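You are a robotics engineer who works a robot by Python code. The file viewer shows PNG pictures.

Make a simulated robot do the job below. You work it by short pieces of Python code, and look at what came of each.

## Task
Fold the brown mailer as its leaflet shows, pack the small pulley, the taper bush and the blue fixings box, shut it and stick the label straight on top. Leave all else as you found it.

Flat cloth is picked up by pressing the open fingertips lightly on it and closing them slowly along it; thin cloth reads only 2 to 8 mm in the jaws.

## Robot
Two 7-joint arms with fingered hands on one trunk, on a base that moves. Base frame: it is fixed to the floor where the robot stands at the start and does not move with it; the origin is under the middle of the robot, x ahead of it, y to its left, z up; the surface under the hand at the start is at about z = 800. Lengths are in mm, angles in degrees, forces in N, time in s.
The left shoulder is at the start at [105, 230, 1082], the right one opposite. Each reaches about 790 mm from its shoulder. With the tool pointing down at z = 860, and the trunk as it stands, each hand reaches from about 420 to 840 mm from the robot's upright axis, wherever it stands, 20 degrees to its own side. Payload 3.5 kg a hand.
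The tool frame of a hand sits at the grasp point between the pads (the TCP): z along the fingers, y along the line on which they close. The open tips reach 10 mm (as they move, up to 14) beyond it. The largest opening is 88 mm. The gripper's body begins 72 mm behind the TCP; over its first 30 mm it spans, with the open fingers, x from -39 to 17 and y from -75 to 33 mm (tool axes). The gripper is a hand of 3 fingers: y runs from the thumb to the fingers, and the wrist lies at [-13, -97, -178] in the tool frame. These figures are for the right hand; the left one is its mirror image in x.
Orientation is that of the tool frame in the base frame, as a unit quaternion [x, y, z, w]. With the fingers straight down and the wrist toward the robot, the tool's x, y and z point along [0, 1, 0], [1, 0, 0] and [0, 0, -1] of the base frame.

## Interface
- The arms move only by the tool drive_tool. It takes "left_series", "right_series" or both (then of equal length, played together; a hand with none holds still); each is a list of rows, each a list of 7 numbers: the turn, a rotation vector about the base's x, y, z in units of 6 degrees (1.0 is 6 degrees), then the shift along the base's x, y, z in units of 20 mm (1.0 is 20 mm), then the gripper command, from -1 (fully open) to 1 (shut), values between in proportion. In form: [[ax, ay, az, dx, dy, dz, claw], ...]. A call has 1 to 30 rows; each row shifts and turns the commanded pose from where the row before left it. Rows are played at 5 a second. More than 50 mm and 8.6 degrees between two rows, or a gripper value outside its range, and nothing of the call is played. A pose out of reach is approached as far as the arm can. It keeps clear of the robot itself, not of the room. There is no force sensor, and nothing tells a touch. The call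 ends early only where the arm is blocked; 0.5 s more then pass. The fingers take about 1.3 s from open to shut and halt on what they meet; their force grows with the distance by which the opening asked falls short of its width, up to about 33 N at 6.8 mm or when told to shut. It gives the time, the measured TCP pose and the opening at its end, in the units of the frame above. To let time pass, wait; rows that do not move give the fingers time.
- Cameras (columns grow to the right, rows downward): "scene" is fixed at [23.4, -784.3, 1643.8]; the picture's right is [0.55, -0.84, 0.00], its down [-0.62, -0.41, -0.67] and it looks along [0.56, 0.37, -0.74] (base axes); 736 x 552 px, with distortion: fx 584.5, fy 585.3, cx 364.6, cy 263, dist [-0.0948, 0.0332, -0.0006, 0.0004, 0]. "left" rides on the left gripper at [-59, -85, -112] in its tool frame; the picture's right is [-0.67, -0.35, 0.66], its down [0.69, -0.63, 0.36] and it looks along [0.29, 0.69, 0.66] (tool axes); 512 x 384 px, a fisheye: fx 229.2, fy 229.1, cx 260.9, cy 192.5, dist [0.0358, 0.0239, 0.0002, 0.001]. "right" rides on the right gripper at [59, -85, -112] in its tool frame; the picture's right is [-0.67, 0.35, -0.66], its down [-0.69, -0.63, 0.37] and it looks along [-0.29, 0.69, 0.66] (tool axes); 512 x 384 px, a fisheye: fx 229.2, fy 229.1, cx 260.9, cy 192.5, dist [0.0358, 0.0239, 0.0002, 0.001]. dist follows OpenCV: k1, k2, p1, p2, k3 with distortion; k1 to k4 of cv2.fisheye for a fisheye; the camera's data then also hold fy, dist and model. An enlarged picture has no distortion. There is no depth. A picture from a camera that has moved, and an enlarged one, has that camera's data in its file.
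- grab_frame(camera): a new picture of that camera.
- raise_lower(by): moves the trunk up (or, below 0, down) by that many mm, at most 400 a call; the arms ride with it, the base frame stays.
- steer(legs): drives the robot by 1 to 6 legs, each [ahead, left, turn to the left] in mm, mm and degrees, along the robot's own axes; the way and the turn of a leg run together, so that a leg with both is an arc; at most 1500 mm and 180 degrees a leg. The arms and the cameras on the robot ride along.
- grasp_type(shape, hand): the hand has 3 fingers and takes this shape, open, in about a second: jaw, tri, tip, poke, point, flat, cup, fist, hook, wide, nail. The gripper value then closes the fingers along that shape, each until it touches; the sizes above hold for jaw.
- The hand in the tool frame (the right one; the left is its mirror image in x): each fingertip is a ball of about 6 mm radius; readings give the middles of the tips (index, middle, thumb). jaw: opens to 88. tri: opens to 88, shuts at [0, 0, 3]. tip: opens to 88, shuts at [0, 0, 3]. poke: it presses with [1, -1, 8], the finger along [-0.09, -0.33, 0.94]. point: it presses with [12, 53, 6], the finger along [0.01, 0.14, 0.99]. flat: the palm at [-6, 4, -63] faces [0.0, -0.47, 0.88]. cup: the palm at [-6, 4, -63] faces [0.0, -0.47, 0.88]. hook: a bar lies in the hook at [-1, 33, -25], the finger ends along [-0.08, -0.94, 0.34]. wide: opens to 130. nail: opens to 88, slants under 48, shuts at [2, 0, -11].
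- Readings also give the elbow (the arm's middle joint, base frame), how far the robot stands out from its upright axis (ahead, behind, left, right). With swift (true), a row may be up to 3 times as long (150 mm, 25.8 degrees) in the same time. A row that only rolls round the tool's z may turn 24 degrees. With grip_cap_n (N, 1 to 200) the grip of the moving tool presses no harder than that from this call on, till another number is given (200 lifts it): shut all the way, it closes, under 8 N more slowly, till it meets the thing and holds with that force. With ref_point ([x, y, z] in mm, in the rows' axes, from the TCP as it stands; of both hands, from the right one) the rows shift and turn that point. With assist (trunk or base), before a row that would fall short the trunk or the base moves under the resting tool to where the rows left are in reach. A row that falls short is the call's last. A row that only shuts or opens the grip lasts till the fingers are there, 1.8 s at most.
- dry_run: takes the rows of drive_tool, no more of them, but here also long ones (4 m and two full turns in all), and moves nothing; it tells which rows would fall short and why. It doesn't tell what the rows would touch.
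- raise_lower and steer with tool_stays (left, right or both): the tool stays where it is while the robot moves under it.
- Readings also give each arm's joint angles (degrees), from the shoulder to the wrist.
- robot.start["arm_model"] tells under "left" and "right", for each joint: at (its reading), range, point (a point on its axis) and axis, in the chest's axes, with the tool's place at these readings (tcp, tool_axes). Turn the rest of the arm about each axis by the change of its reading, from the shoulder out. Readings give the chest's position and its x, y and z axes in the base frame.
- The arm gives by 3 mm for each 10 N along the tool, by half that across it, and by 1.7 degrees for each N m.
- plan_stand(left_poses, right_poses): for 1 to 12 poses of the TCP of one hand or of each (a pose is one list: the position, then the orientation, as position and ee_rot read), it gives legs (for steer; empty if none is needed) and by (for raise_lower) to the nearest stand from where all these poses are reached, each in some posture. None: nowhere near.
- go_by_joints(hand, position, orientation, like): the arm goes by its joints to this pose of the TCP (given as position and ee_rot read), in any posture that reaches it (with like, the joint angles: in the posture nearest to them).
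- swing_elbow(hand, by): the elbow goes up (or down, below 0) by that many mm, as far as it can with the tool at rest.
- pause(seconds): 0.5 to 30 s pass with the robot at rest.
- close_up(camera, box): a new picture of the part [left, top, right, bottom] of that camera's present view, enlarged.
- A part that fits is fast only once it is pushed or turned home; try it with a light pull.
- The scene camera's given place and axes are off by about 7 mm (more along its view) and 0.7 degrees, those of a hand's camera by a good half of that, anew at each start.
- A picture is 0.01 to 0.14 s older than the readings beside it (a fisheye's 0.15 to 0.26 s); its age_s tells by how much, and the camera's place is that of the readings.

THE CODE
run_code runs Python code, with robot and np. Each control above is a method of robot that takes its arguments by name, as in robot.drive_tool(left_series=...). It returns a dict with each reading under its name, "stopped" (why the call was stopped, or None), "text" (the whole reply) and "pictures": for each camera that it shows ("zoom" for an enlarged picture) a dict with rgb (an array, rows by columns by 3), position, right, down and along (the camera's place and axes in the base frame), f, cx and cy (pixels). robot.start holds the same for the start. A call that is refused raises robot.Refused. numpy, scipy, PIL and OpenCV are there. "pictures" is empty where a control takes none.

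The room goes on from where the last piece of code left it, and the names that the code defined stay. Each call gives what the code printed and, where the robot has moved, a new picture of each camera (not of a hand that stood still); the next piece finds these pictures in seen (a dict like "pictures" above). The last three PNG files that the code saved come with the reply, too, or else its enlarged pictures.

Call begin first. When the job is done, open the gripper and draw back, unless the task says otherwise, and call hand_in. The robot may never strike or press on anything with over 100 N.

Request:
begin()

```text
The code runs in /workdir/runs/start0.
time_s: 0.0
left_position: [506.0, -86.0, 1110.4]
left_ee_rot: [0.707, 0.708, 0.0, 0.0]
left_width: 87.8
left_shape: jaw
left_fingertips: [[-5.0, 48.7, 2.1], [8.9, 50.5, 3.9], [-0.1, -50.3, 0.1]]
left_joint angles: [143.3, 32.3, -86.1, 84.4, 125.1, -101.4, 114.4]
left_elbow: [337.8, 207.7, 1274.8]
right_position: [389.8, -405.8, 900.3]
right_ee_rot: [0.707, 0.708, 0.0, -0.002]
right_width: 87.7
right_shape: jaw
right_fingertips: [[5.4, 50.0, 2.5], [-8.5, 49.2, 1.8], [-0.3, -50.7, 1.0]]
right_joint angles: [25.9, 147.0, -44.3, 137.8, 60.5, -6.6, 75.4]
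right_elbow: [92.0, -423.2, 1290.5]
trunk travel left (down, up): [-144.0, 311.0]
robot x, y, heading: [2.8, -0.8, 0.0]
stands out: [569.0, 235.0, 292.0, 499.0]
chest position: [49.5, -1.2, 1060.7]
chest axes: [[0.9671, 0.0004, -0.2543], [0.0, 1.0, 0.0016], [0.2543, -0.0015, 0.9671]]
at 0 s; pictures: scene, right, left
```

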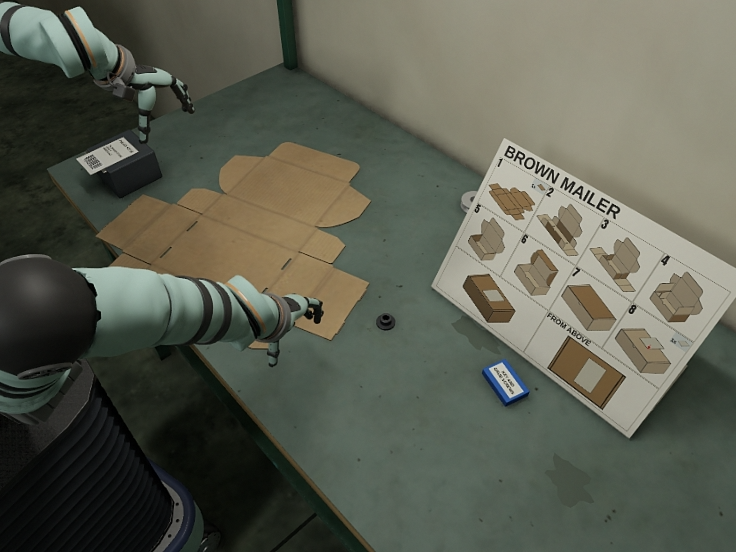

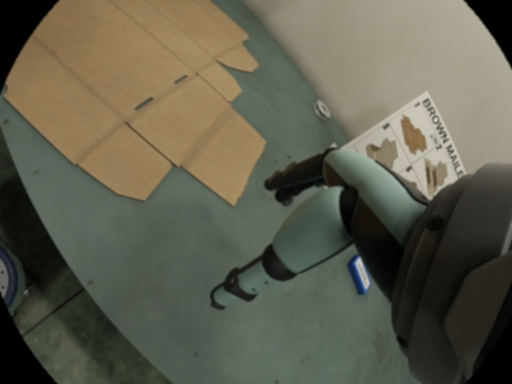

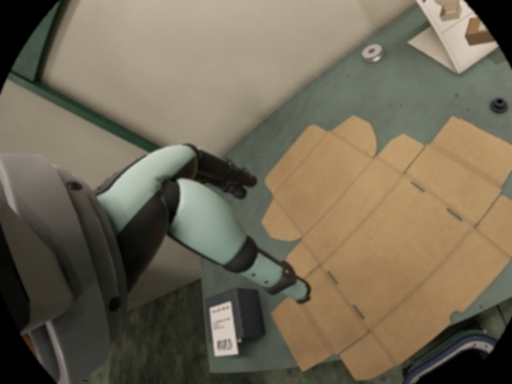

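```python
print(robot.start.keys())
for k,v in robot.start.items():
    if k not in ('pictures','text'): print(k,v)
from PIL import Image
r=robot.close_up(camera='scene', box=[425,130,736,440]); Image.fromarray(r['pictures']['zoom']['rgb']).save('a.png'); print(r['pictures']['zoom']['rgb'].shape, r['text'])
r=robot.close_up(camera='scene', box=[470,150,600,250]); Image.fromarray(r['pictures']['zoom']['rgb']).save('b.png')
r=robot.close_up(camera='scene', box=[580,220,720,330]); Image.fromarray(r['pictures']['zoom']['rgb']).save('c.png')
```

```text
dict_keys(['stopped', 'text', 'time_s', 'left_position', 'left_ee_rot', 'left_width', 'left_shape', 'left_fingertips', 'left_joint angles', 'left_elbow', 'right_position', 'right_ee_rot', 'right_width', 'right_shape', 'right_fingertips', 'right_joint angles', 'right_elbow', 'trunk travel left (down, up)', 'robot x, y, heading', 'stands out', 'chest position', 'chest axes', 'pictures', 'arm_model'])
stopped None
time_s 0.0
left_position [506.0, -86.0, 1110.4]
left_ee_rot [0.707, 0.708, 0.0, 0.0]
left_width 87.8
left_shape jaw
left_fingertips [[-5.0, 48.7, 2.1], [8.9, 50.5, 3.9], [-0.1, -50.3, 0.1]]
left_joint angles [143.3, 32.3, -86.1, 84.4, 125.1, -101.4, 114.4]
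left_elbow [337.8, 207.7, 1274.8]
right_position [389.8, -405.8, 900.3]
right_ee_rot [0.707, 0.708, 0.0, -0.002]
right_width 87.7
right_shape jaw
right_fingertips [[5.4, 50.0, 2.5], [-8.5, 49.2, 1.8], [-0.3, -50.7, 1.0]]
right_joint angles [25.9, 147.0, -44.3, 137.8, 60.5, -6.6, 75.4]
right_elbow [92.0, -423.2, 1290.5]
trunk travel left (down, up) [-144.0, 311.0]
robot x, y, heading [2.8, -0.8, 0.0]
stands out [569.0, 235.0, 292.0, 499.0]
chest position [49.5, -1.2, 1060.7]
chest axes [[0.9671, 0.0004, -0.2543], [0.0, 1.0, 0.0016], [0.2543, -0.0015, 0.9671]]
arm_model {'left': {'at': [143.31, 32.26, -86.07, 84.43, 125.09, -101.4, 114.45], 'range': [[-66.0, 170.0], [-23.0, 147.0], [-147.0, 147.0], [2.0, 144.0], [-164.0, 164.0], [-164.0, 164.0], [-172.0, 172.0]], 'point': [[36.4, 174.6, 0.3], [48.2, 231.5, 34.5], [100.1, 233.3, 108.5], [224.0, 209.0, 279.7], [254.4, 122.0, 306.5], [284.5, -69.9, 313.2], [327.8, -70.0, 279.3]], 'axis': [[0.0006, -0.9558, -0.2941], [-0.8038, -0.1754, 0.5684], [-0.5742, -0.0206, -0.8184], [0.8126, 0.1075, -0.5728], [-0.155, 0.9873, -0.0346], [-0.8801, 0.3575, -0.3124], [-0.7868, 0.0014, 0.6172]], 'slides': [False, False, False, False, False, False, False], 'tcp': [423.8, -82.9, 166.3], 'tool_axes': [[-0.0001, 1.0, -0.0024], [0.9664, 0.0007, 0.2569], [0.2569, -0.0023, -0.9664]]}, 'right': {'at': [25.91, 147.01, -44.26, 137.75, 60.54, -6.62, 75.44], 'range': [[-66.0, 170.0], [-23.0, 147.0], [-147.0, 147.0], [2.0, 144.0], [-164.0, 164.0], [-164.0, 164.0], [-172.0, 172.0]], 'point': [[36.2, -171.4, 0.8], [44.9, -238.2, 2.8], [19.4, -289.0, 73.1], [-14.8, -421.3, 236.1], [71.6, -433.7, 196.4], [227.1, -415.2, 81.2], [270.4, -415.2, 47.2]], 'axis': [[-0.0013, -0.9549, 0.297], [-0.8982, -0.1294, -0.4202], [-0.2826, -0.5622, 0.7772], [0.3856, 0.6753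, 0.6287], [0.7997, 0.0953, -0.5928], [0.9112, -0.2162, 0.3508], [0.7865, -0.0007, -0.6176]], 'slides': [False, False, False, False, False, False, False], 'tcp': [366.3, -402.7, -65.8], 'tool_axes': [[-0.0008, 1.0, -0.0022], [0.9666, 0.0014, 0.2565], [0.2565, -0.0019, -0.9666]]}}
(550, 736, 3) 1.71 times; it has an f, cx and cy of its own
at 0 s; pictures: a.png, b.png, c.png
```

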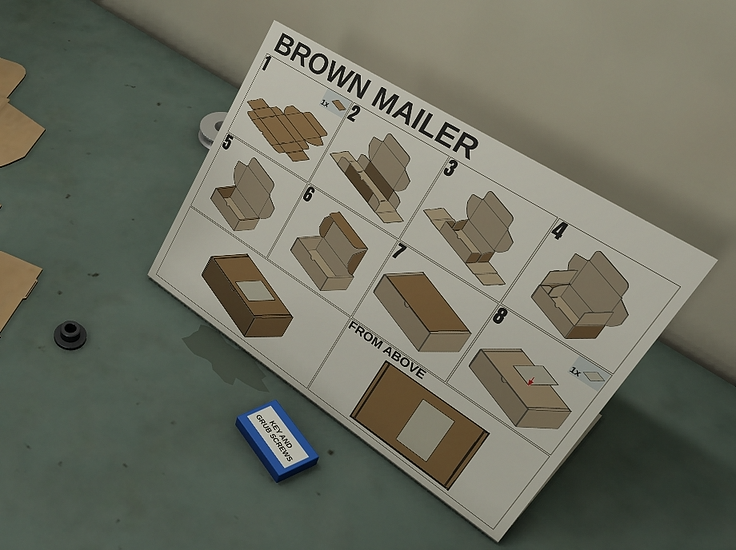

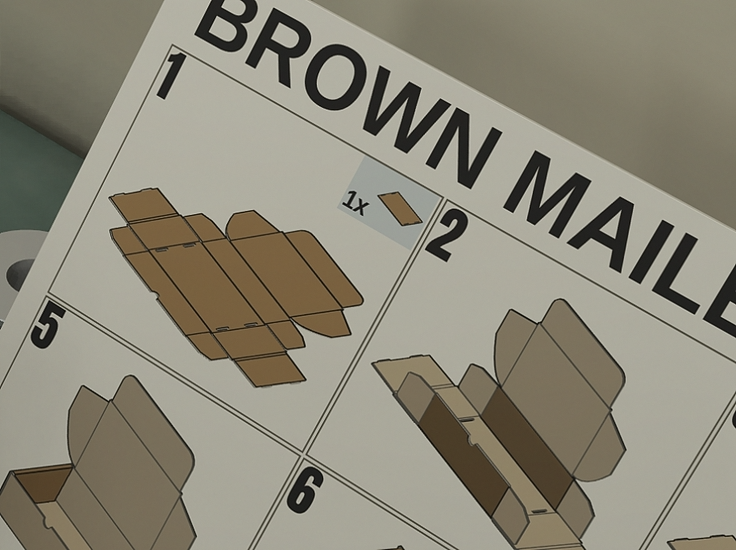

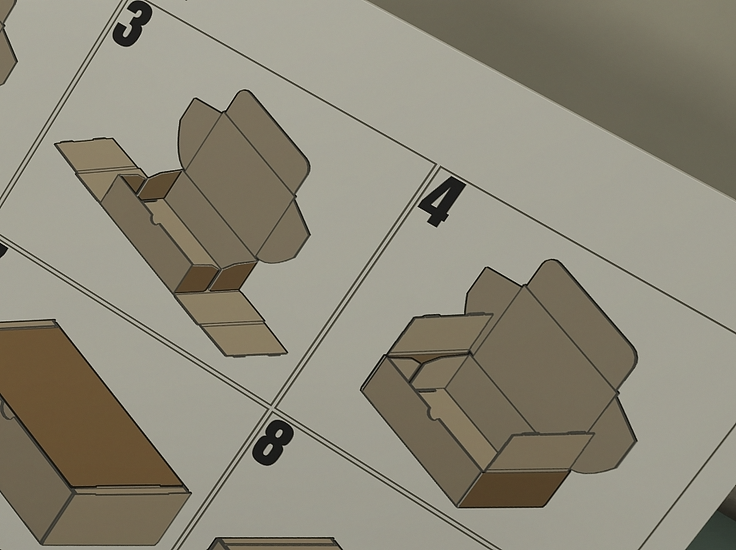

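```python
def zoom(cam,box,name):
    r=robot.close_up(camera=cam, box=box); z=r['pictures']['zoom']; Image.fromarray(z['rgb']).save(name); return z
zoom('scene',[455,210,575,300],'a.png')
zoom('scene',[555,275,695,380],'b.png')
zoom('scene',[450,270,650,420],'c.png')
```

```text
at 0 s; pictures: a.png, b.png, c.png
```

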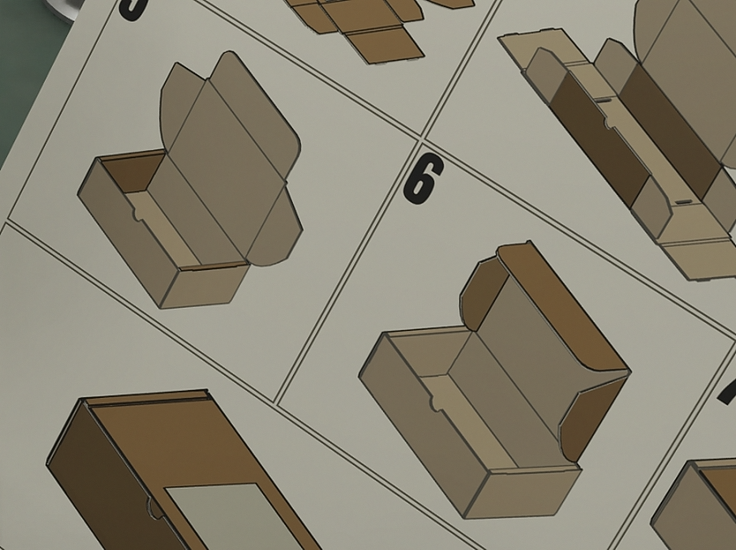

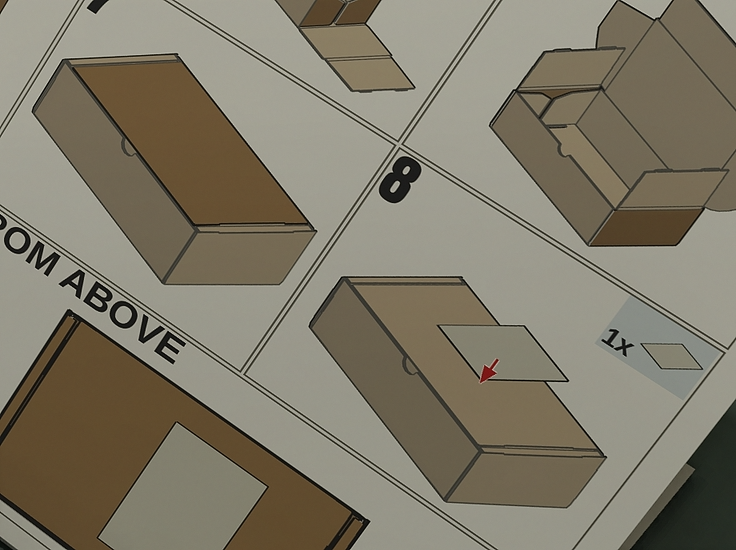

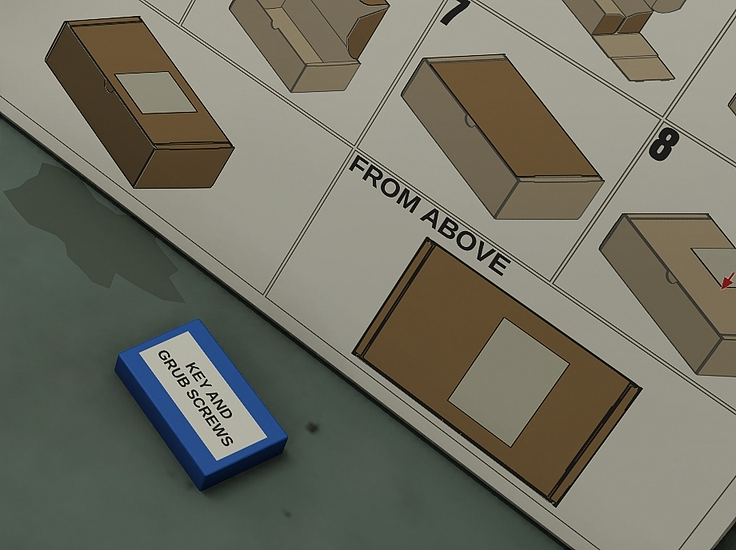

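```python
zoom('scene',[80,130,400,370],'a.png')
zoom('scene',[60,115,180,205],'b.png')
zoom('scene',[515,185,635,275],'c.png')
```

```text
at 0 s; pictures: a.png, b.png, c.png
```

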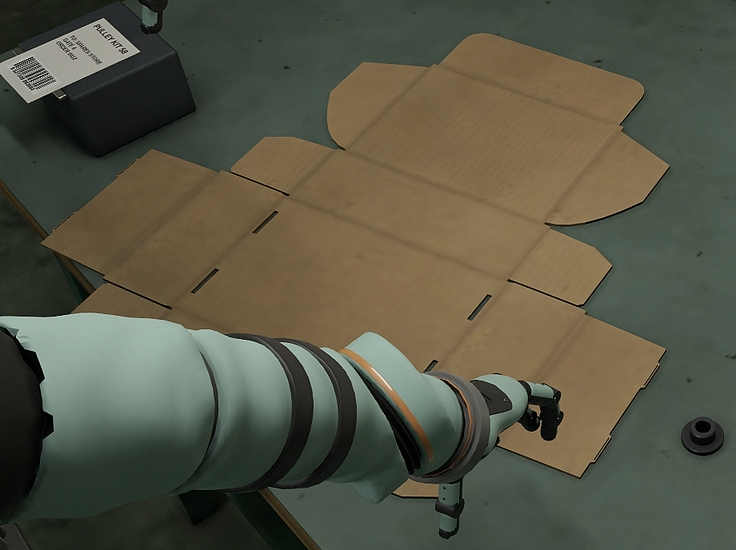

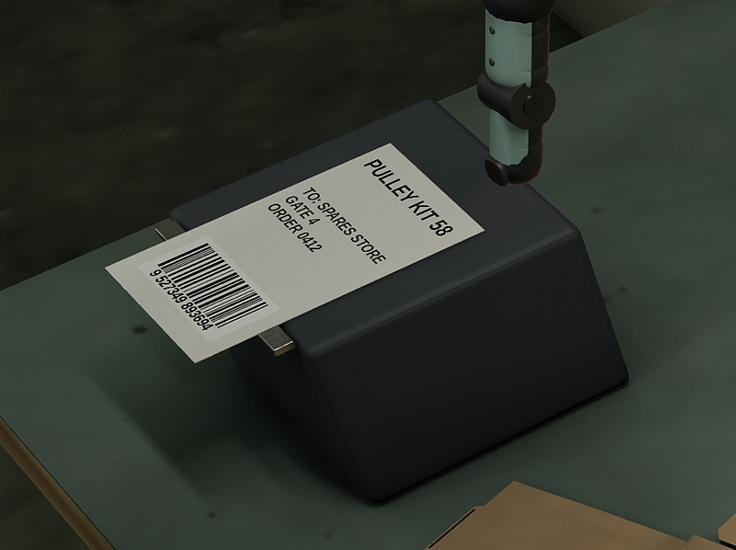

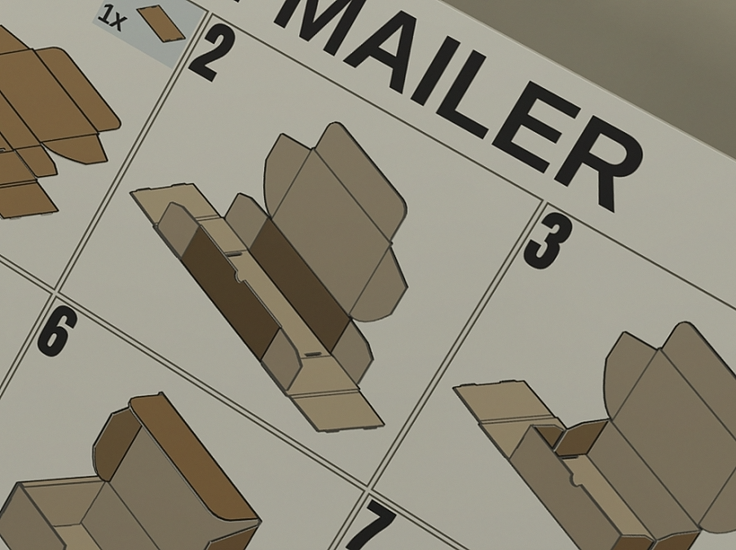

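```python
import cv2, time
from scipy.spatial.transform import Rotation as Rot
P0=robot.start['pictures']
for c in P0: print(c,{k:v for k,v in P0[c].items() if k!='rgb'})
z=zoom('scene',[80,130,400,370],'a.png'); print({k:v for k,v in z.items() if k!='rgb'})
lib=r'''
import cv2, numpy as np
from PIL import Image, ImageDraw
from scipy.spatial.transform import Rotation as Rot
def camR(p): return np.array([p['right'],p['down'],p['along']],float)
def proj(p,X):
    X=np.atleast_2d(np.array(X,float)); q=(X-np.array(p['position']))@camR(p).T
    fx=p['f']; fy=p.get('fy',fx); d=p.get('dist'); m=str(p.get('model',''))
    if 'fish' in m:
        r=np.hypot(q[:,0],q[:,1]); th=np.arctan2(r,q[:,2]); t=th*(1+d[0]*th**2+d[1]*th**4+d[2]*th**6+d[3]*th**8)
        x=q[:,0]/np.maximum(r,1e-9)*t; y=q[:,1]/np.maximum(r,1e-9)*t
    else:
        x=q[:,0]/q[:,2]; y=q[:,1]/q[:,2]
        if d is not None and len(d)>=5:
            r2=x*x+y*y; k=1+d[0]*r2+d[1]*r2**2+d[4]*r2**3
            x,y=x*k+2*d[2]*x*y+d[3]*(r2+2*x*x), y*k+d[2]*(r2+2*y*y)+2*d[3]*x*y
    return np.c_[x*fx+p['cx'],y*fy+p['cy']]
def ray(p,uv):
    uv=np.atleast_2d(np.array(uv,float)); fx=p['f']; fy=p.get('fy',fx); d=p.get('dist'); m=str(p.get('model',''))
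    x=(uv[:,0]-p['cx'])/fx; y=(uv[:,1]-p['cy'])/fy
    if 'fish' in m:
        t=np.hypot(x,y); th=t.copy()
        for i in range(20):
            th=th-(th*(1+d[0]*th**2+d[1]*th**4+d[2]*th**6+d[3]*th**8)-t)/(1+3*d[0]*th**2+5*d[1]*th**4+7*d[2]*th**6+9*d[3]*th**8)
        v=np.c_[x/np.maximum(t,1e-9)*np.sin(th),y/np.maximum(t,1e-9)*np.sin(th),np.cos(th)]
    else:
        if d is not None and len(d)>=5:
            u=cv2.undistortPoints(np.c_[x,y].reshape(-1,1,2),np.eye(3),np.array(d,float)).reshape(-1,2); x,y=u[:,0],u[:,1]
        v=np.c_[x,y,np.ones_like(x)]
    v=v@camR(p); return v/np.linalg.norm(v,axis=1)[:,None]
def onplane(p,uv,n,d):
    v=ray(p,uv); o=np.array(p['position'],float); n=np.array(n,float); return o+v*((d-o@n)/(v@n))[:,None]
def onz(p,uv,z): return onplane(p,uv,[0,0,1],z)
def tri(obs):
    A=np.zeros((3,3)); b=np.zeros(3)
    for p,uv in obs:
        v=ray(p,uv)[0]; M=np.eye(3)-np.outer(v,v); A+=M; b+=M@np.array(p['position'])
    X=np.linalg.solve(A,b)
    e=[np.linalg.norm(np.cross(X-np.array(p['position']),ray(p,uv)[0])) for p,uv in obs]
    return X,np.round(e,1)
def ortho(p,xr,yr,z,s=1.0,name=None,grid=50):
    # picture: up = +x, left = +y
    xs=np.arange(xr[1],xr[0],-1/s); ys=np.arange(yr[1],yr[0],-1/s)
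    YY,XX=np.meshgrid(ys,xs); uv=proj(p,np.c_[XX.ravel(),YY.ravel(),np.full(XX.size,z)])
    im=cv2.remap(p['rgb'],uv[:,0].reshape(XX.shape).astype(np.float32),uv[:,1].reshape(XX.shape).astype(np.float32),cv2.INTER_CUBIC)
    raw=im.copy()
    if grid:
        ov=im.copy()
        for x in range(int(np.ceil(xr[0]/grid))*grid,int(xr[1]),grid):
            r=int(round((xr[1]-x)*s)); cv2.line(ov,(0,r),(im.shape[1],r),(255,255,0),1)
        for y in range(int(np.ceil(yr[0]/grid))*grid,int(yr[1]),grid):
            c=int(round((yr[1]-y)*s)); cv2.line(ov,(c,0),(c,im.shape[0]),(255,255,0),1)
        im=cv2.addWeighted(ov,0.25,im,0.75,0)
        for x in range(int(np.ceil(xr[0]/grid))*grid,int(xr[1]),grid):
            r=int(round((xr[1]-x)*s)); cv2.putText(im,str(x),(2,r-2),0,0.38,(255,255,0),1)
        for y in range(int(np.ceil(yr[0]/grid))*grid,int(yr[1]),grid):
            c=int(round((yr[1]-y)*s)); cv2.putText(im,str(y),(c+2,11),0,0.38,(255,255,0),1)
    if name: Image.fromarray(im).save(name)
    return raw
'''
open('lib.py','w').write(lib); exec(lib)
ortho(P0['scene'],(200,1000),(-900,500),800,0.8,'a.png',100);
ortho(P0['left'],(200,1000),(-900,500),800,0.8,'b.png',100);
ortho(P0['right'],(200,1000),(-900,500),800,0.8,'c.png',100);
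```

```text
scene {'position': array([  23.4, -784.3, 1643.8]), 'right': array([ 0.5493, -0.8356,  0.    ]), 'down': array([-0.6205, -0.4078, -0.6699]), 'along': array([ 0.5598,  0.3679, -0.7425]), 'f': 584.5, 'cx': 364.6, 'cy': 263.0, 'fy': 585.3, 'dist': array([-0.0948,  0.0332, -0.0006,  0.0004,  0.    ]), 'model': 'radial', 'age_s': 0.111}
right {'position': array([ 302.7, -346.7, 1012.8]), 'right': array([ 0.35  , -0.6704,  0.6543]), 'down': array([-0.6292, -0.6856, -0.366 ]), 'along': array([ 0.694 , -0.2836, -0.6618]), 'f': 229.2, 'cx': 260.9, 'cy': 192.5, 'fy': 229.1, 'dist': array([0.0358, 0.0239, 0.0002, 0.001 ]), 'model': 'fisheye', 'age_s': 0.187}
left {'position': array([ 419.5, -144.6, 1222.2]), 'right': array([-0.3498, -0.6695, -0.6553]), 'down': array([-0.6298,  0.6859, -0.3645]), 'along': array([ 0.6935,  0.2852, -0.6615]), 'f': 229.2, 'cx': 260.9, 'cy': 192.5, 'fy': 229.1, 'dist': array([0.0358, 0.0239, 0.0002, 0.001 ]), 'model': 'fisheye', 'age_s': 0.212}
{'position': array([  23.4, -784.3, 1643.8]), 'right': array([ 0.5493, -0.8356,  0.    ]), 'down': array([-0.6205, -0.4078, -0.6699]), 'along': array([ 0.5598,  0.3679, -0.7425]), 'f': 1308.2, 'cx': 655.1, 'cy': 304.8, 'age_s': 0.111}
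at 0 s; pictures: a.png, b.png, c.png
```

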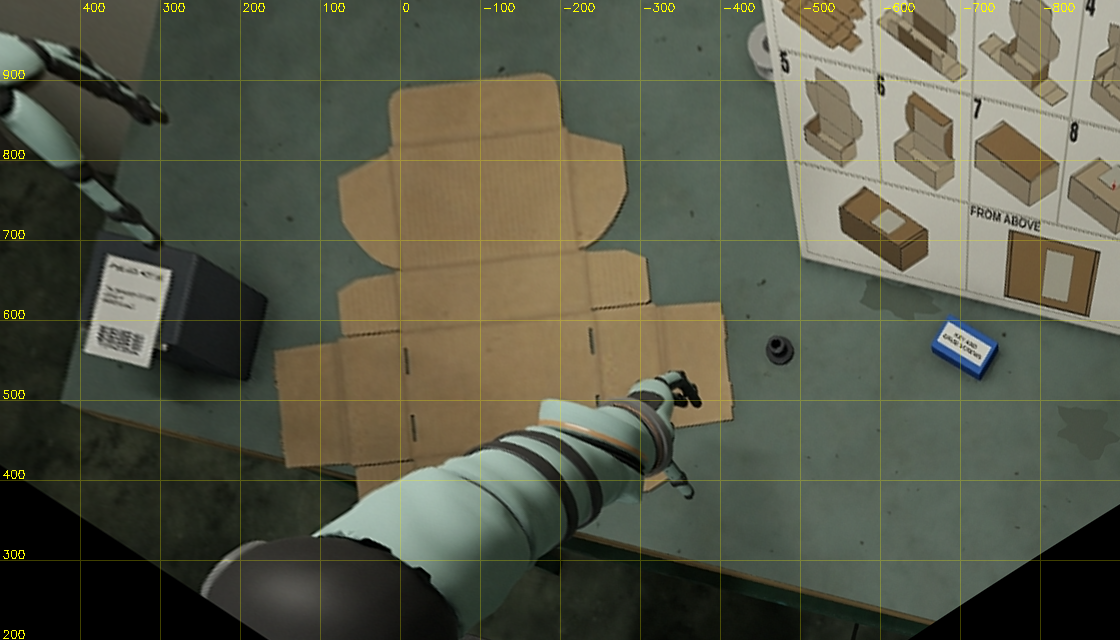

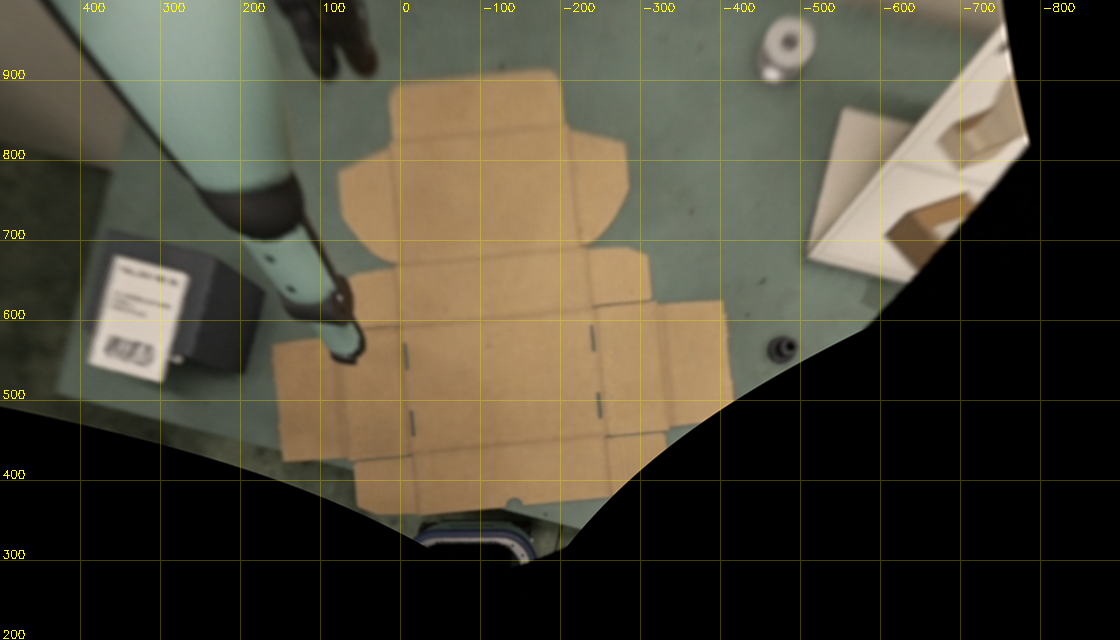

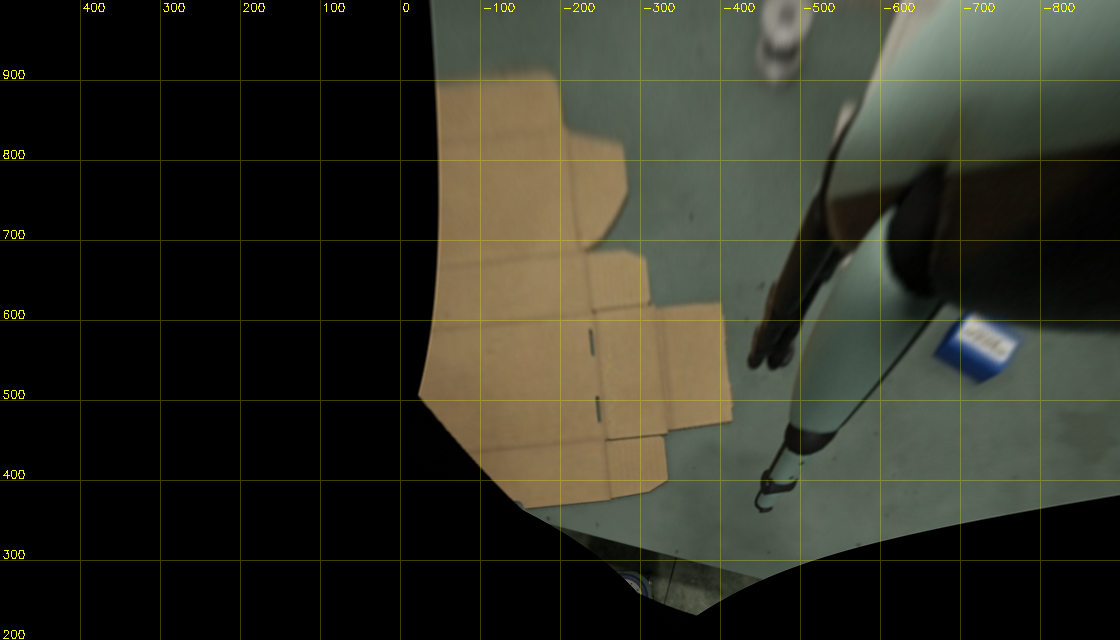

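```python
lib2=r'''
ST={'r':robot.start}
def upd(r): ST['r']=r; return r
def pose(h):
    r=ST['r']; return np.array(r[h+'_position'],float), Rot.from_quat(r[h+'_ee_rot'])
def zoom(cam,box,name=None):
    r=robot.close_up(camera=cam, box=[float(b) for b in box]); z=r['pictures']['zoom']
    if name: Image.fromarray(z['rgb']).save(name)
    return z
def grab(cam):
    return robot.grab_frame(camera=cam)['pictures'][cam]
def zoomat(cam,X,w,name=None,p=None):
    if p is None: p=grab(cam)
    u,v=proj(p,X)[0]; H,W=p['rgb'].shape[:2]; h=w*0.75
    l=min(max(u-w/2,0),W-w); t=min(max(v-h/2,0),H-h)
    return zoom(cam,[round(l),round(t),round(l+w),round(t+h)],name)
'''
open('lib2.py','w').write(lib2); exec(lib2)
z1=zoomat('right',[520,-300,800],160,'a.png')
z2=zoomat('left',[500,-100,800],240,'b.png')
z3=zoomat('right',[750,-220,800],110,'c.png')
print({k:v for k,v in z1.items() if k!='rgb'}, z1['rgb'].shape)
```

```text
{'position': array([ 302.7, -346.7, 1012.8]), 'right': array([ 0.35  , -0.6704,  0.6543]), 'down': array([-0.6292, -0.6856, -0.366 ]), 'along': array([ 0.694 , -0.2836, -0.6618]), 'f': 574.2, 'cx': 492.0, 'cy': 479.1, 'age_s': 0.187} (512, 512, 3)
at 0 s; pictures: a.png, b.png, c.png
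```

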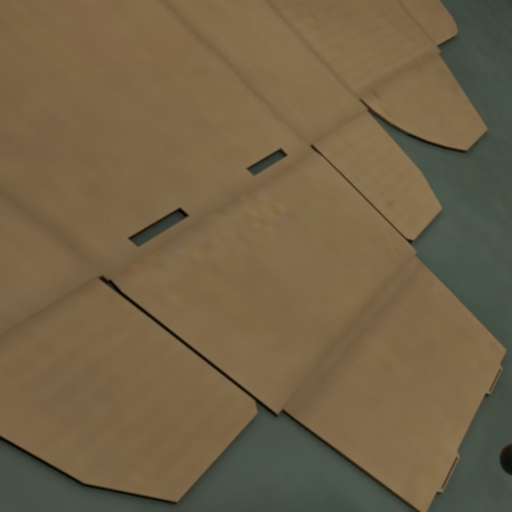

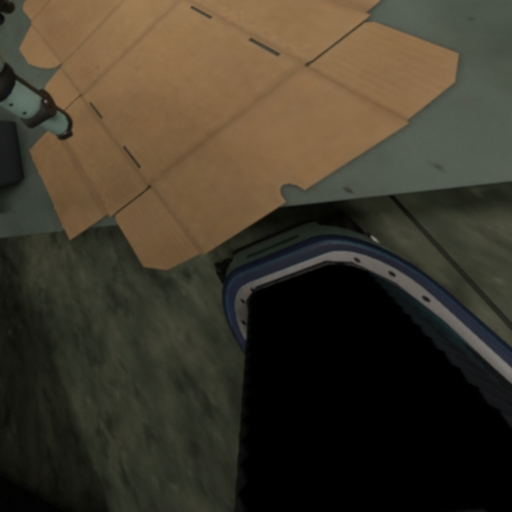

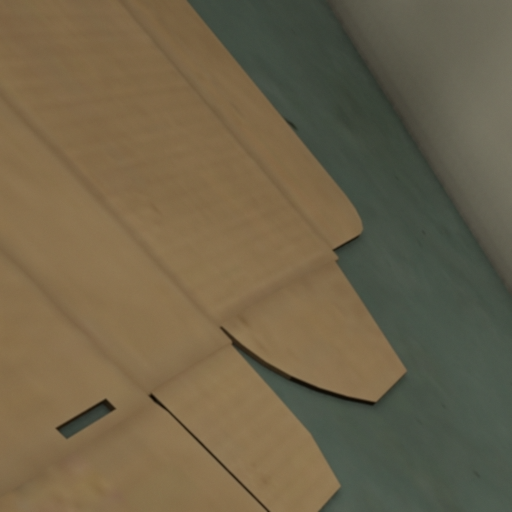

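```python
lib3=r'''
CMD={h:[pose(h)[0],pose(h)[1],-1.0] for h in ('left','right')}
def sync(h=None):
    for k in ([h] if h else ['left','right']):
        p,R=pose(k); CMD[k][0]=p; CMD[k][1]=R
def g_of(w,mx=88.): return float(np.clip(1-2*w/mx,-1,1))
def interp(h,wps,step=30.,astep=7.,start=None):
    # wps: list of (pos,rot,grip) (None keeps) -> dense list
    p,R,g=start or CMD[h]; out=[]
    for w in wps:
        w=list(w)+[None]*(4-len(w))
        p2=p if w[0] is None else np.array(w[0],float); R2=R if w[1] is None else w[1]; g2=g if w[2] is None else w[2]
        rv=(R2*R.inv()).as_rotvec()
        n=w[3] or max(1,int(np.ceil(max(np.linalg.norm(p2-p)/step,np.degrees(np.linalg.norm(rv))/astep)-1e-6)))
        for i in range(1,n+1):
            t=i/n; out.append((p+(p2-p)*t,Rot.from_rotvec(rv*t)*R,g+(g2-g)*t))
        p,R,g=p2,R2,g2
    return out
def torows(h,seq,start=None):
    p,R,g=start or CMD[h]; rows=[]
    for p2,R2,g2 in seq:
        rows.append([float(v) for v in np.r_[np.degrees((R2*R.inv()).as_rotvec())/6,(p2-p)/20,g2]]); p,R=p2,R2
    return rows
def report(hs=('left','right')):
    r=ST['r']
    for h in hs:
        p,R=pose(h); print(h,'pos',np.round(p,1),'err',np.round(p-CMD[h][0],1),'rot err',np.round(np.degrees((R*CMD[h][1].inv()).as_rotvec()),1),'w',r[h+'_width'],'j',np.round(r[h+'_joint angles']).astype(int),'elb',np.round(r[h+'_elbow']).astype(int))
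def play(L=None,R=None,quiet=False,**kw):
    seqs={h:list(s) for h,s in (('left',L),('right',R)) if s}
    n=max(len(s) for s in seqs.values())
    for h in seqs: seqs[h]+= [seqs[h][-1]]*(n-len(seqs[h]))
    for i in range(0,n,30):
        a={h+'_series':torows(h,seqs[h][i:i+30]) for h in seqs}
        r=upd(robot.drive_tool(**a,**kw))
        for h in seqs: CMD[h]=list(seqs[h][i:i+30][-1])
        if r['stopped'] or 'short' in r['text']:
            print('STOPPED',r['stopped'],'|',[l for l in r['text'].split('\n') if ':' not in l[:30]]); report(seqs.keys()); sync(); return False
    if not quiet: report(seqs.keys())
    return True
def mv(h,pos=None,rot=None,g=None,step=30.,astep=7.,n=None,**kw):
    s=interp(h,[(pos,rot,g,n)],step,astep)
    return play(**{'L' if h=='left' else 'R':s},**kw)
def path(h,wps,step=30.,astep=7.,**kw):
    return play(**{'L' if h=='left' else 'R':interp(h,wps,step,astep)},**kw)
def dry(h,wps,step=45.,astep=8.):
    s=interp(h,wps,step,astep)
    if len(s)>30:
        idx=np.unique(np.linspace(0,len(s)-1,30).round().astype(int)); s=[s[i] for i in idx]
    r=robot.dry_run(**{h+'_series':torows(h,s)}); return r['text']
DOWN=Rot.from_matrix(np.array([[0,1,0],[1,0,0],[0,0,-1]]).T)
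def Rz(a): return Rot.from_euler('z',a,degrees=True)
def Rx(a): return Rot.from_euler('x',a,degrees=True)
def Ry(a): return Rot.from_euler('y',a,degrees=True)
'''
open('lib3.py','w').write(lib3); exec(lib3)
print(dry('right',[([400,-600,950],Rz(-30)*DOWN)]))
mv('right',[400,-600,950],Rz(-30)*DOWN)
print(ST['r']['text'])
```

```text
every row is in reach
right fingertips at the last pose, as now bent (base frame): [[443.0, -619.0, 949.0], [437.0, -631.0, 948.0], [355.0, -574.0, 950.0]]
right pos [ 399.  -598.   947.9] err [-1.   2.  -2.1] rot err [-0.1  0.1  0. ] w 87.8 j [ 44 139 -61 109 118 -30  36] elb [  63 -466 1253]
time_s: 1.9
left_position: [506.4, -86.2, 1110.1]
left_ee_rot: [0.707, 0.708, 0.0, -0.002]
left_width: 87.8
left_shape: jaw
left_fingertips: [[-5.0, 48.7, 2.1], [8.9, 50.5, 3.9], [-0.1, -50.3, 0.1]]
left_joint angles: [143.2, 32.3, -86.1, 84.5, 125.1, -101.4, 114.4]
left_elbow: [337.8, 207.7, 1274.8]
right_position: [399.0, -598.0, 947.9]
right_ee_rot: [0.866, 0.5, -0.001, 0.0]
right_width: 87.8
right_shape: jaw
right_fingertips: [[5.4, 50.0, 2.5], [-8.5, 49.2, 1.8], [-0.3, -50.7, 1.0]]
right_joint angles: [43.7, 138.8, -61.2, 109.0, 118.0, -29.9, 36.0]
right_elbow: [63.4, -466.4, 1252.8]
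right joints allow a turn about the tool's z of: [120.0, -70.0]
trunk travel left (down, up): [-144.0, 311.0]
robot x, y, heading: [2.8, -0.8, 0.0]
stands out: [569.0, 235.0, 291.0, 645.0]
chest position: [49.4, -1.1, 1061.5]
chest axes: [[0.9672, 0.0005, -0.254], [0.0, 1.0, 0.0021], [0.254, -0.002, 0.9672]]
at 2 s; pictures: scene, right
```

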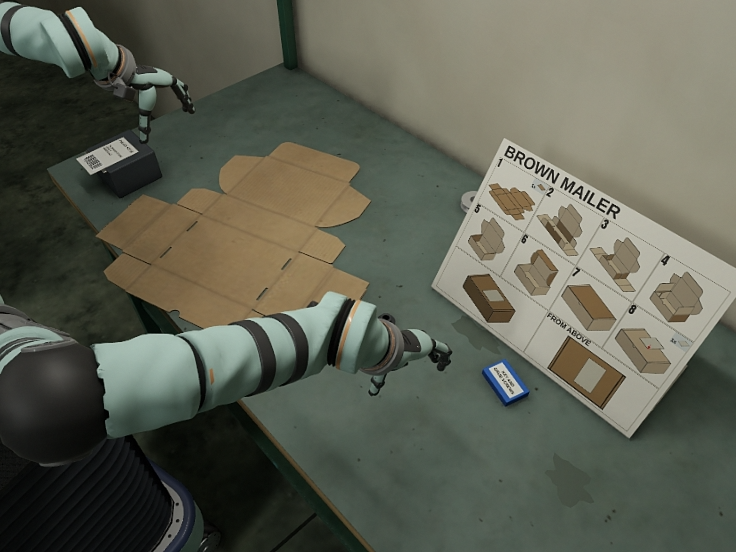

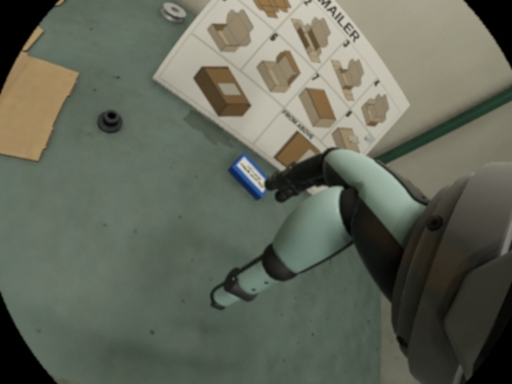

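```python
r=upd(robot.swing_elbow(hand='right',by=-200)); report(['right'])
S=grab('scene')
zs=zoom('scene',[85,130,385,355])
ortho(zs,(330,940),(-440,190),802,1.6,'a.png',50);
zoomat('right',[565,-475,810],40,'b.png'); zoomat('right',[920,-465,815],40,'c.png');
```

```text
right pos [ 399.3 -598.4  947.6] err [-0.7  1.6 -2.4] rot err [-0.2  0.1  0. ] w 87.8 j [ 147  140 -120  109   96  -86   54] elb [  33 -522 1054]
at 4 s; pictures: scene, a.png, b.png, c.png
```

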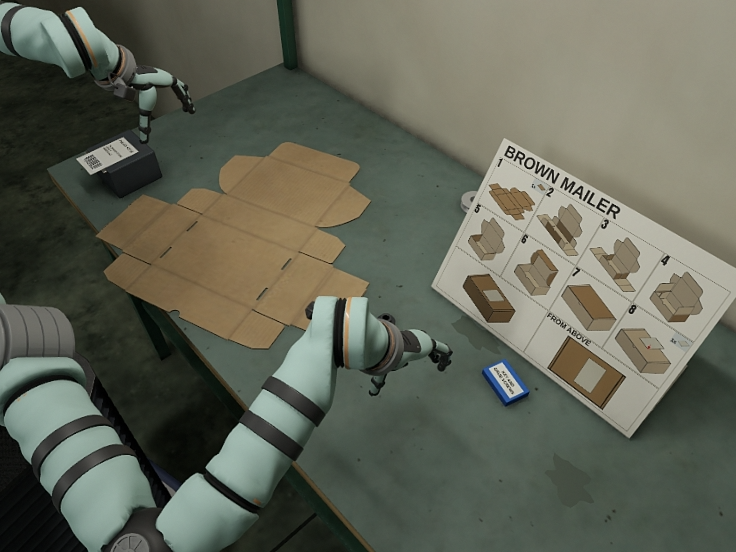

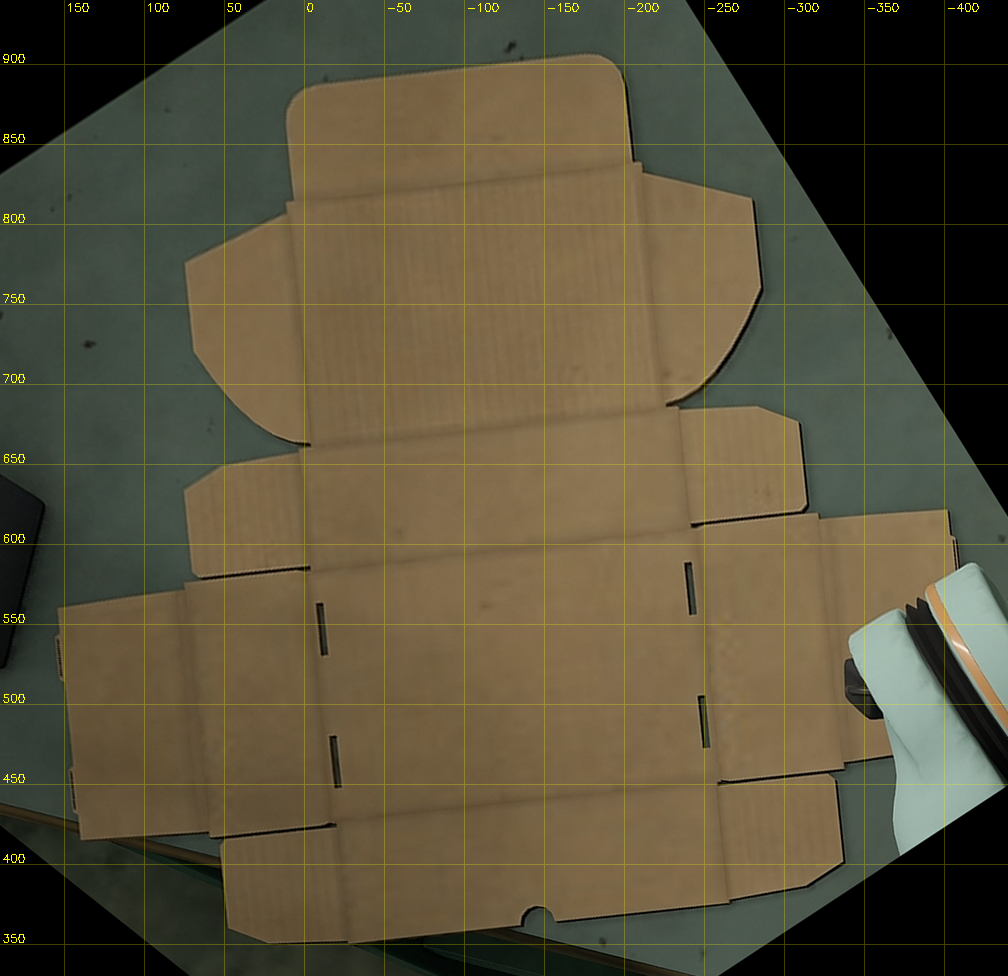

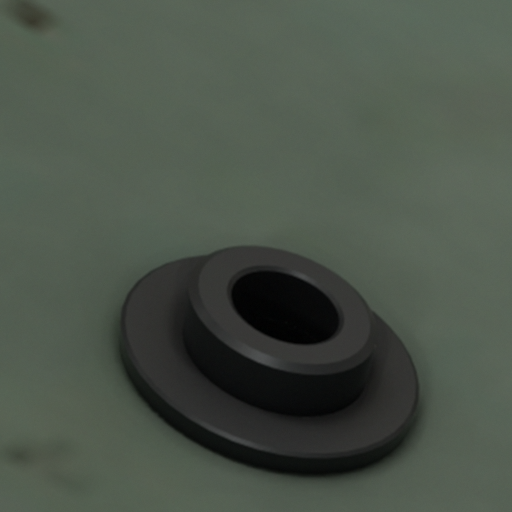

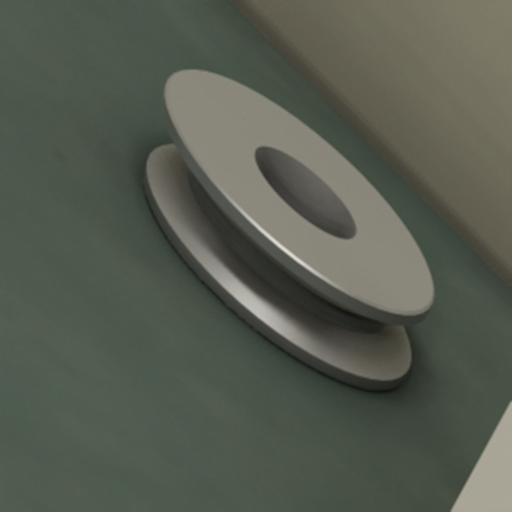

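```python
lib4=r'''
BOX={'c':np.array([518.,-130.,800.]),'a':6.2}
def B(u,v=None,w=None):
    X=np.array(u,float) if v is None else np.array([u,v,w],float)
    return BOX['c']+Rz(BOX['a']).apply(X)
def Binv(X): return Rz(-BOX['a']).apply(np.array(X,float)-BOX['c'])
def boxcam(p):
    q=dict(p); q['position']=Binv(p['position'])
    for k in ('right','down','along'): q[k]=Rz(-BOX['a']).apply(p[k])
    return q
'''
open('lib4.py','w').write(lib4); exec(lib4)
za=zoomat('scene',B(-30,180,0),160,p=S); zb=zoomat('scene',B(230,80,0),160,p=S);zc=zoomat('scene',B(60,-150,0),160,p=S)
ortho(boxcam(za),(-170,170),(60,300),2,3.0,'a.png',10*2);
ortho(boxcam(zb),(60,400),(-60,220),2,3.0,'b.png',10*2);
ortho(boxcam(zc),(-120,220),(-300,-60),2,3.0,'c.png',10*2);
```

```text
at 4 s; pictures: a.png, b.png, c.png
```

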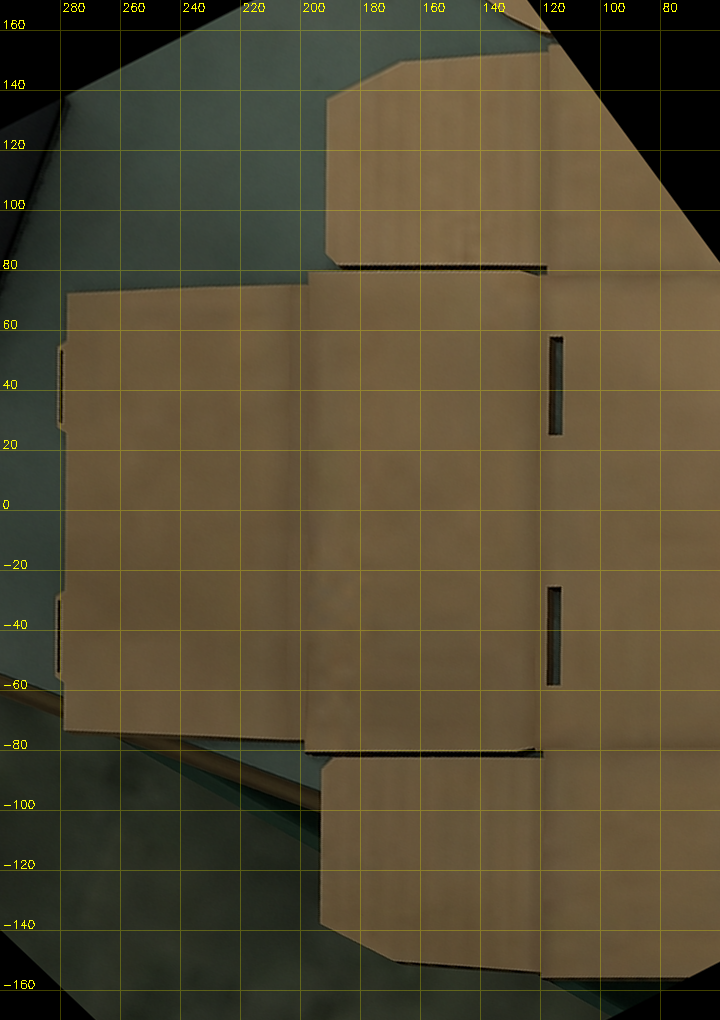

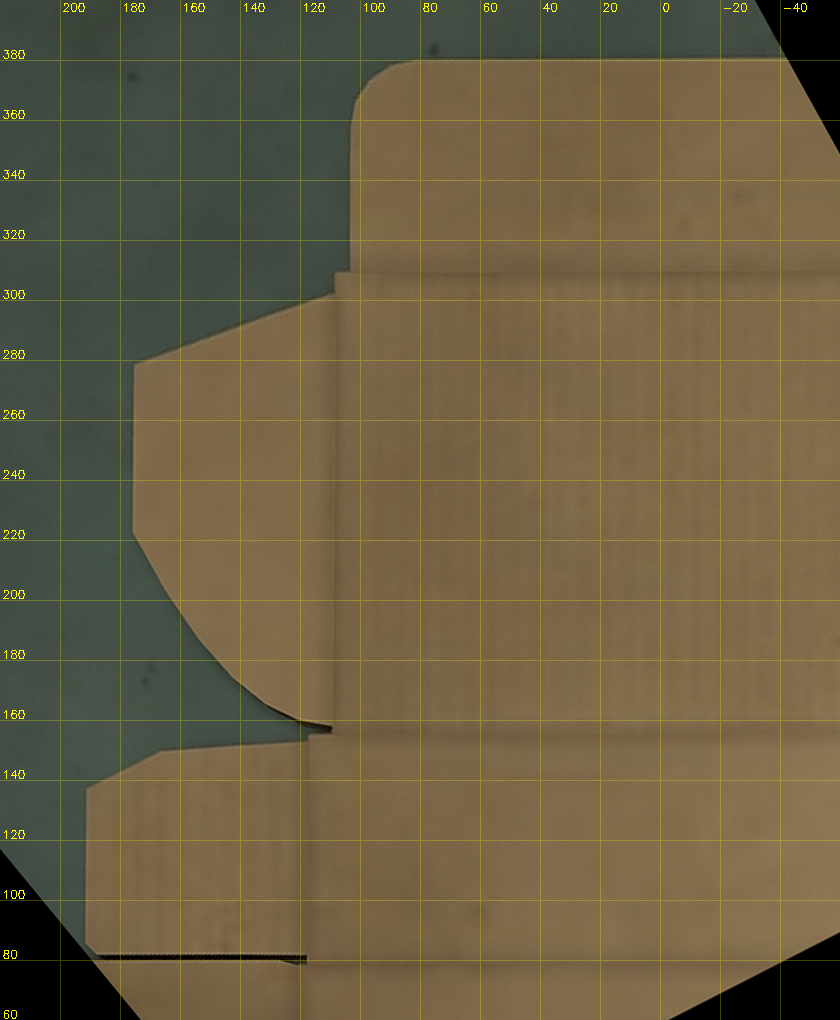

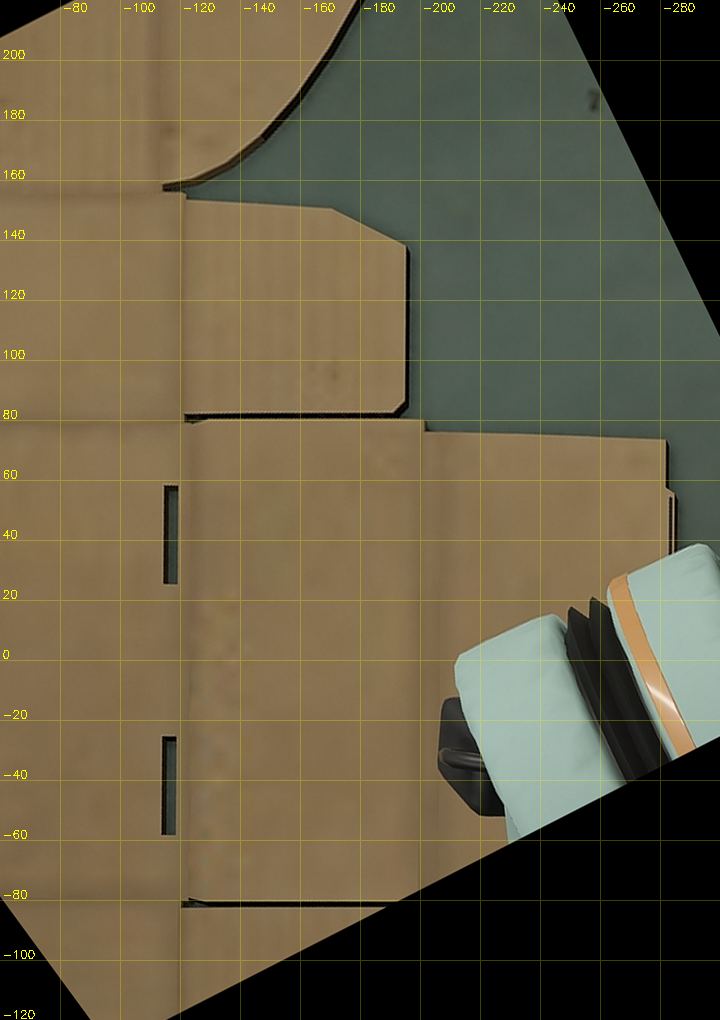

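```python
print(dry('left',[([560,-90,960],Rz(-90)*DOWN)]))
print(dry('right',[([520,-340,1000],DOWN)]))
mv('right',[520,-340,1000],DOWN)
mv('left',[560,-90,960],Rz(-90)*DOWN)
```

```text
every row is in reach
left fingertips at the last pose, as now bent (base frame): [[553.0, -138.0, 960.0], [567.0, -139.0, 959.0], [558.0, -39.0, 961.0]]
every row is in reach
right fingertips at the last pose, as now bent (base frame): [[568.0, -334.0, 999.0], [569.0, -348.0, 998.0], [469.0, -339.0, 1000.0]]
right pos [ 516.6 -341.1  999.7] err [-3.4 -1.1 -0.3] rot err [ 0.  -0.2 -0.2] w 87.8 j [ 144  102 -120  119  103  -69   65] elb [ 174 -504 1186]
left pos [558.7 -89.4 960.5] err [-1.3  0.6  0.5] rot err [-0.2  0.1 -0.2] w 87.8 j [101  28 -56  70 125 -85  -4] elb [ 410  243 1067]
at 11 s; pictures: scene, right, left
```

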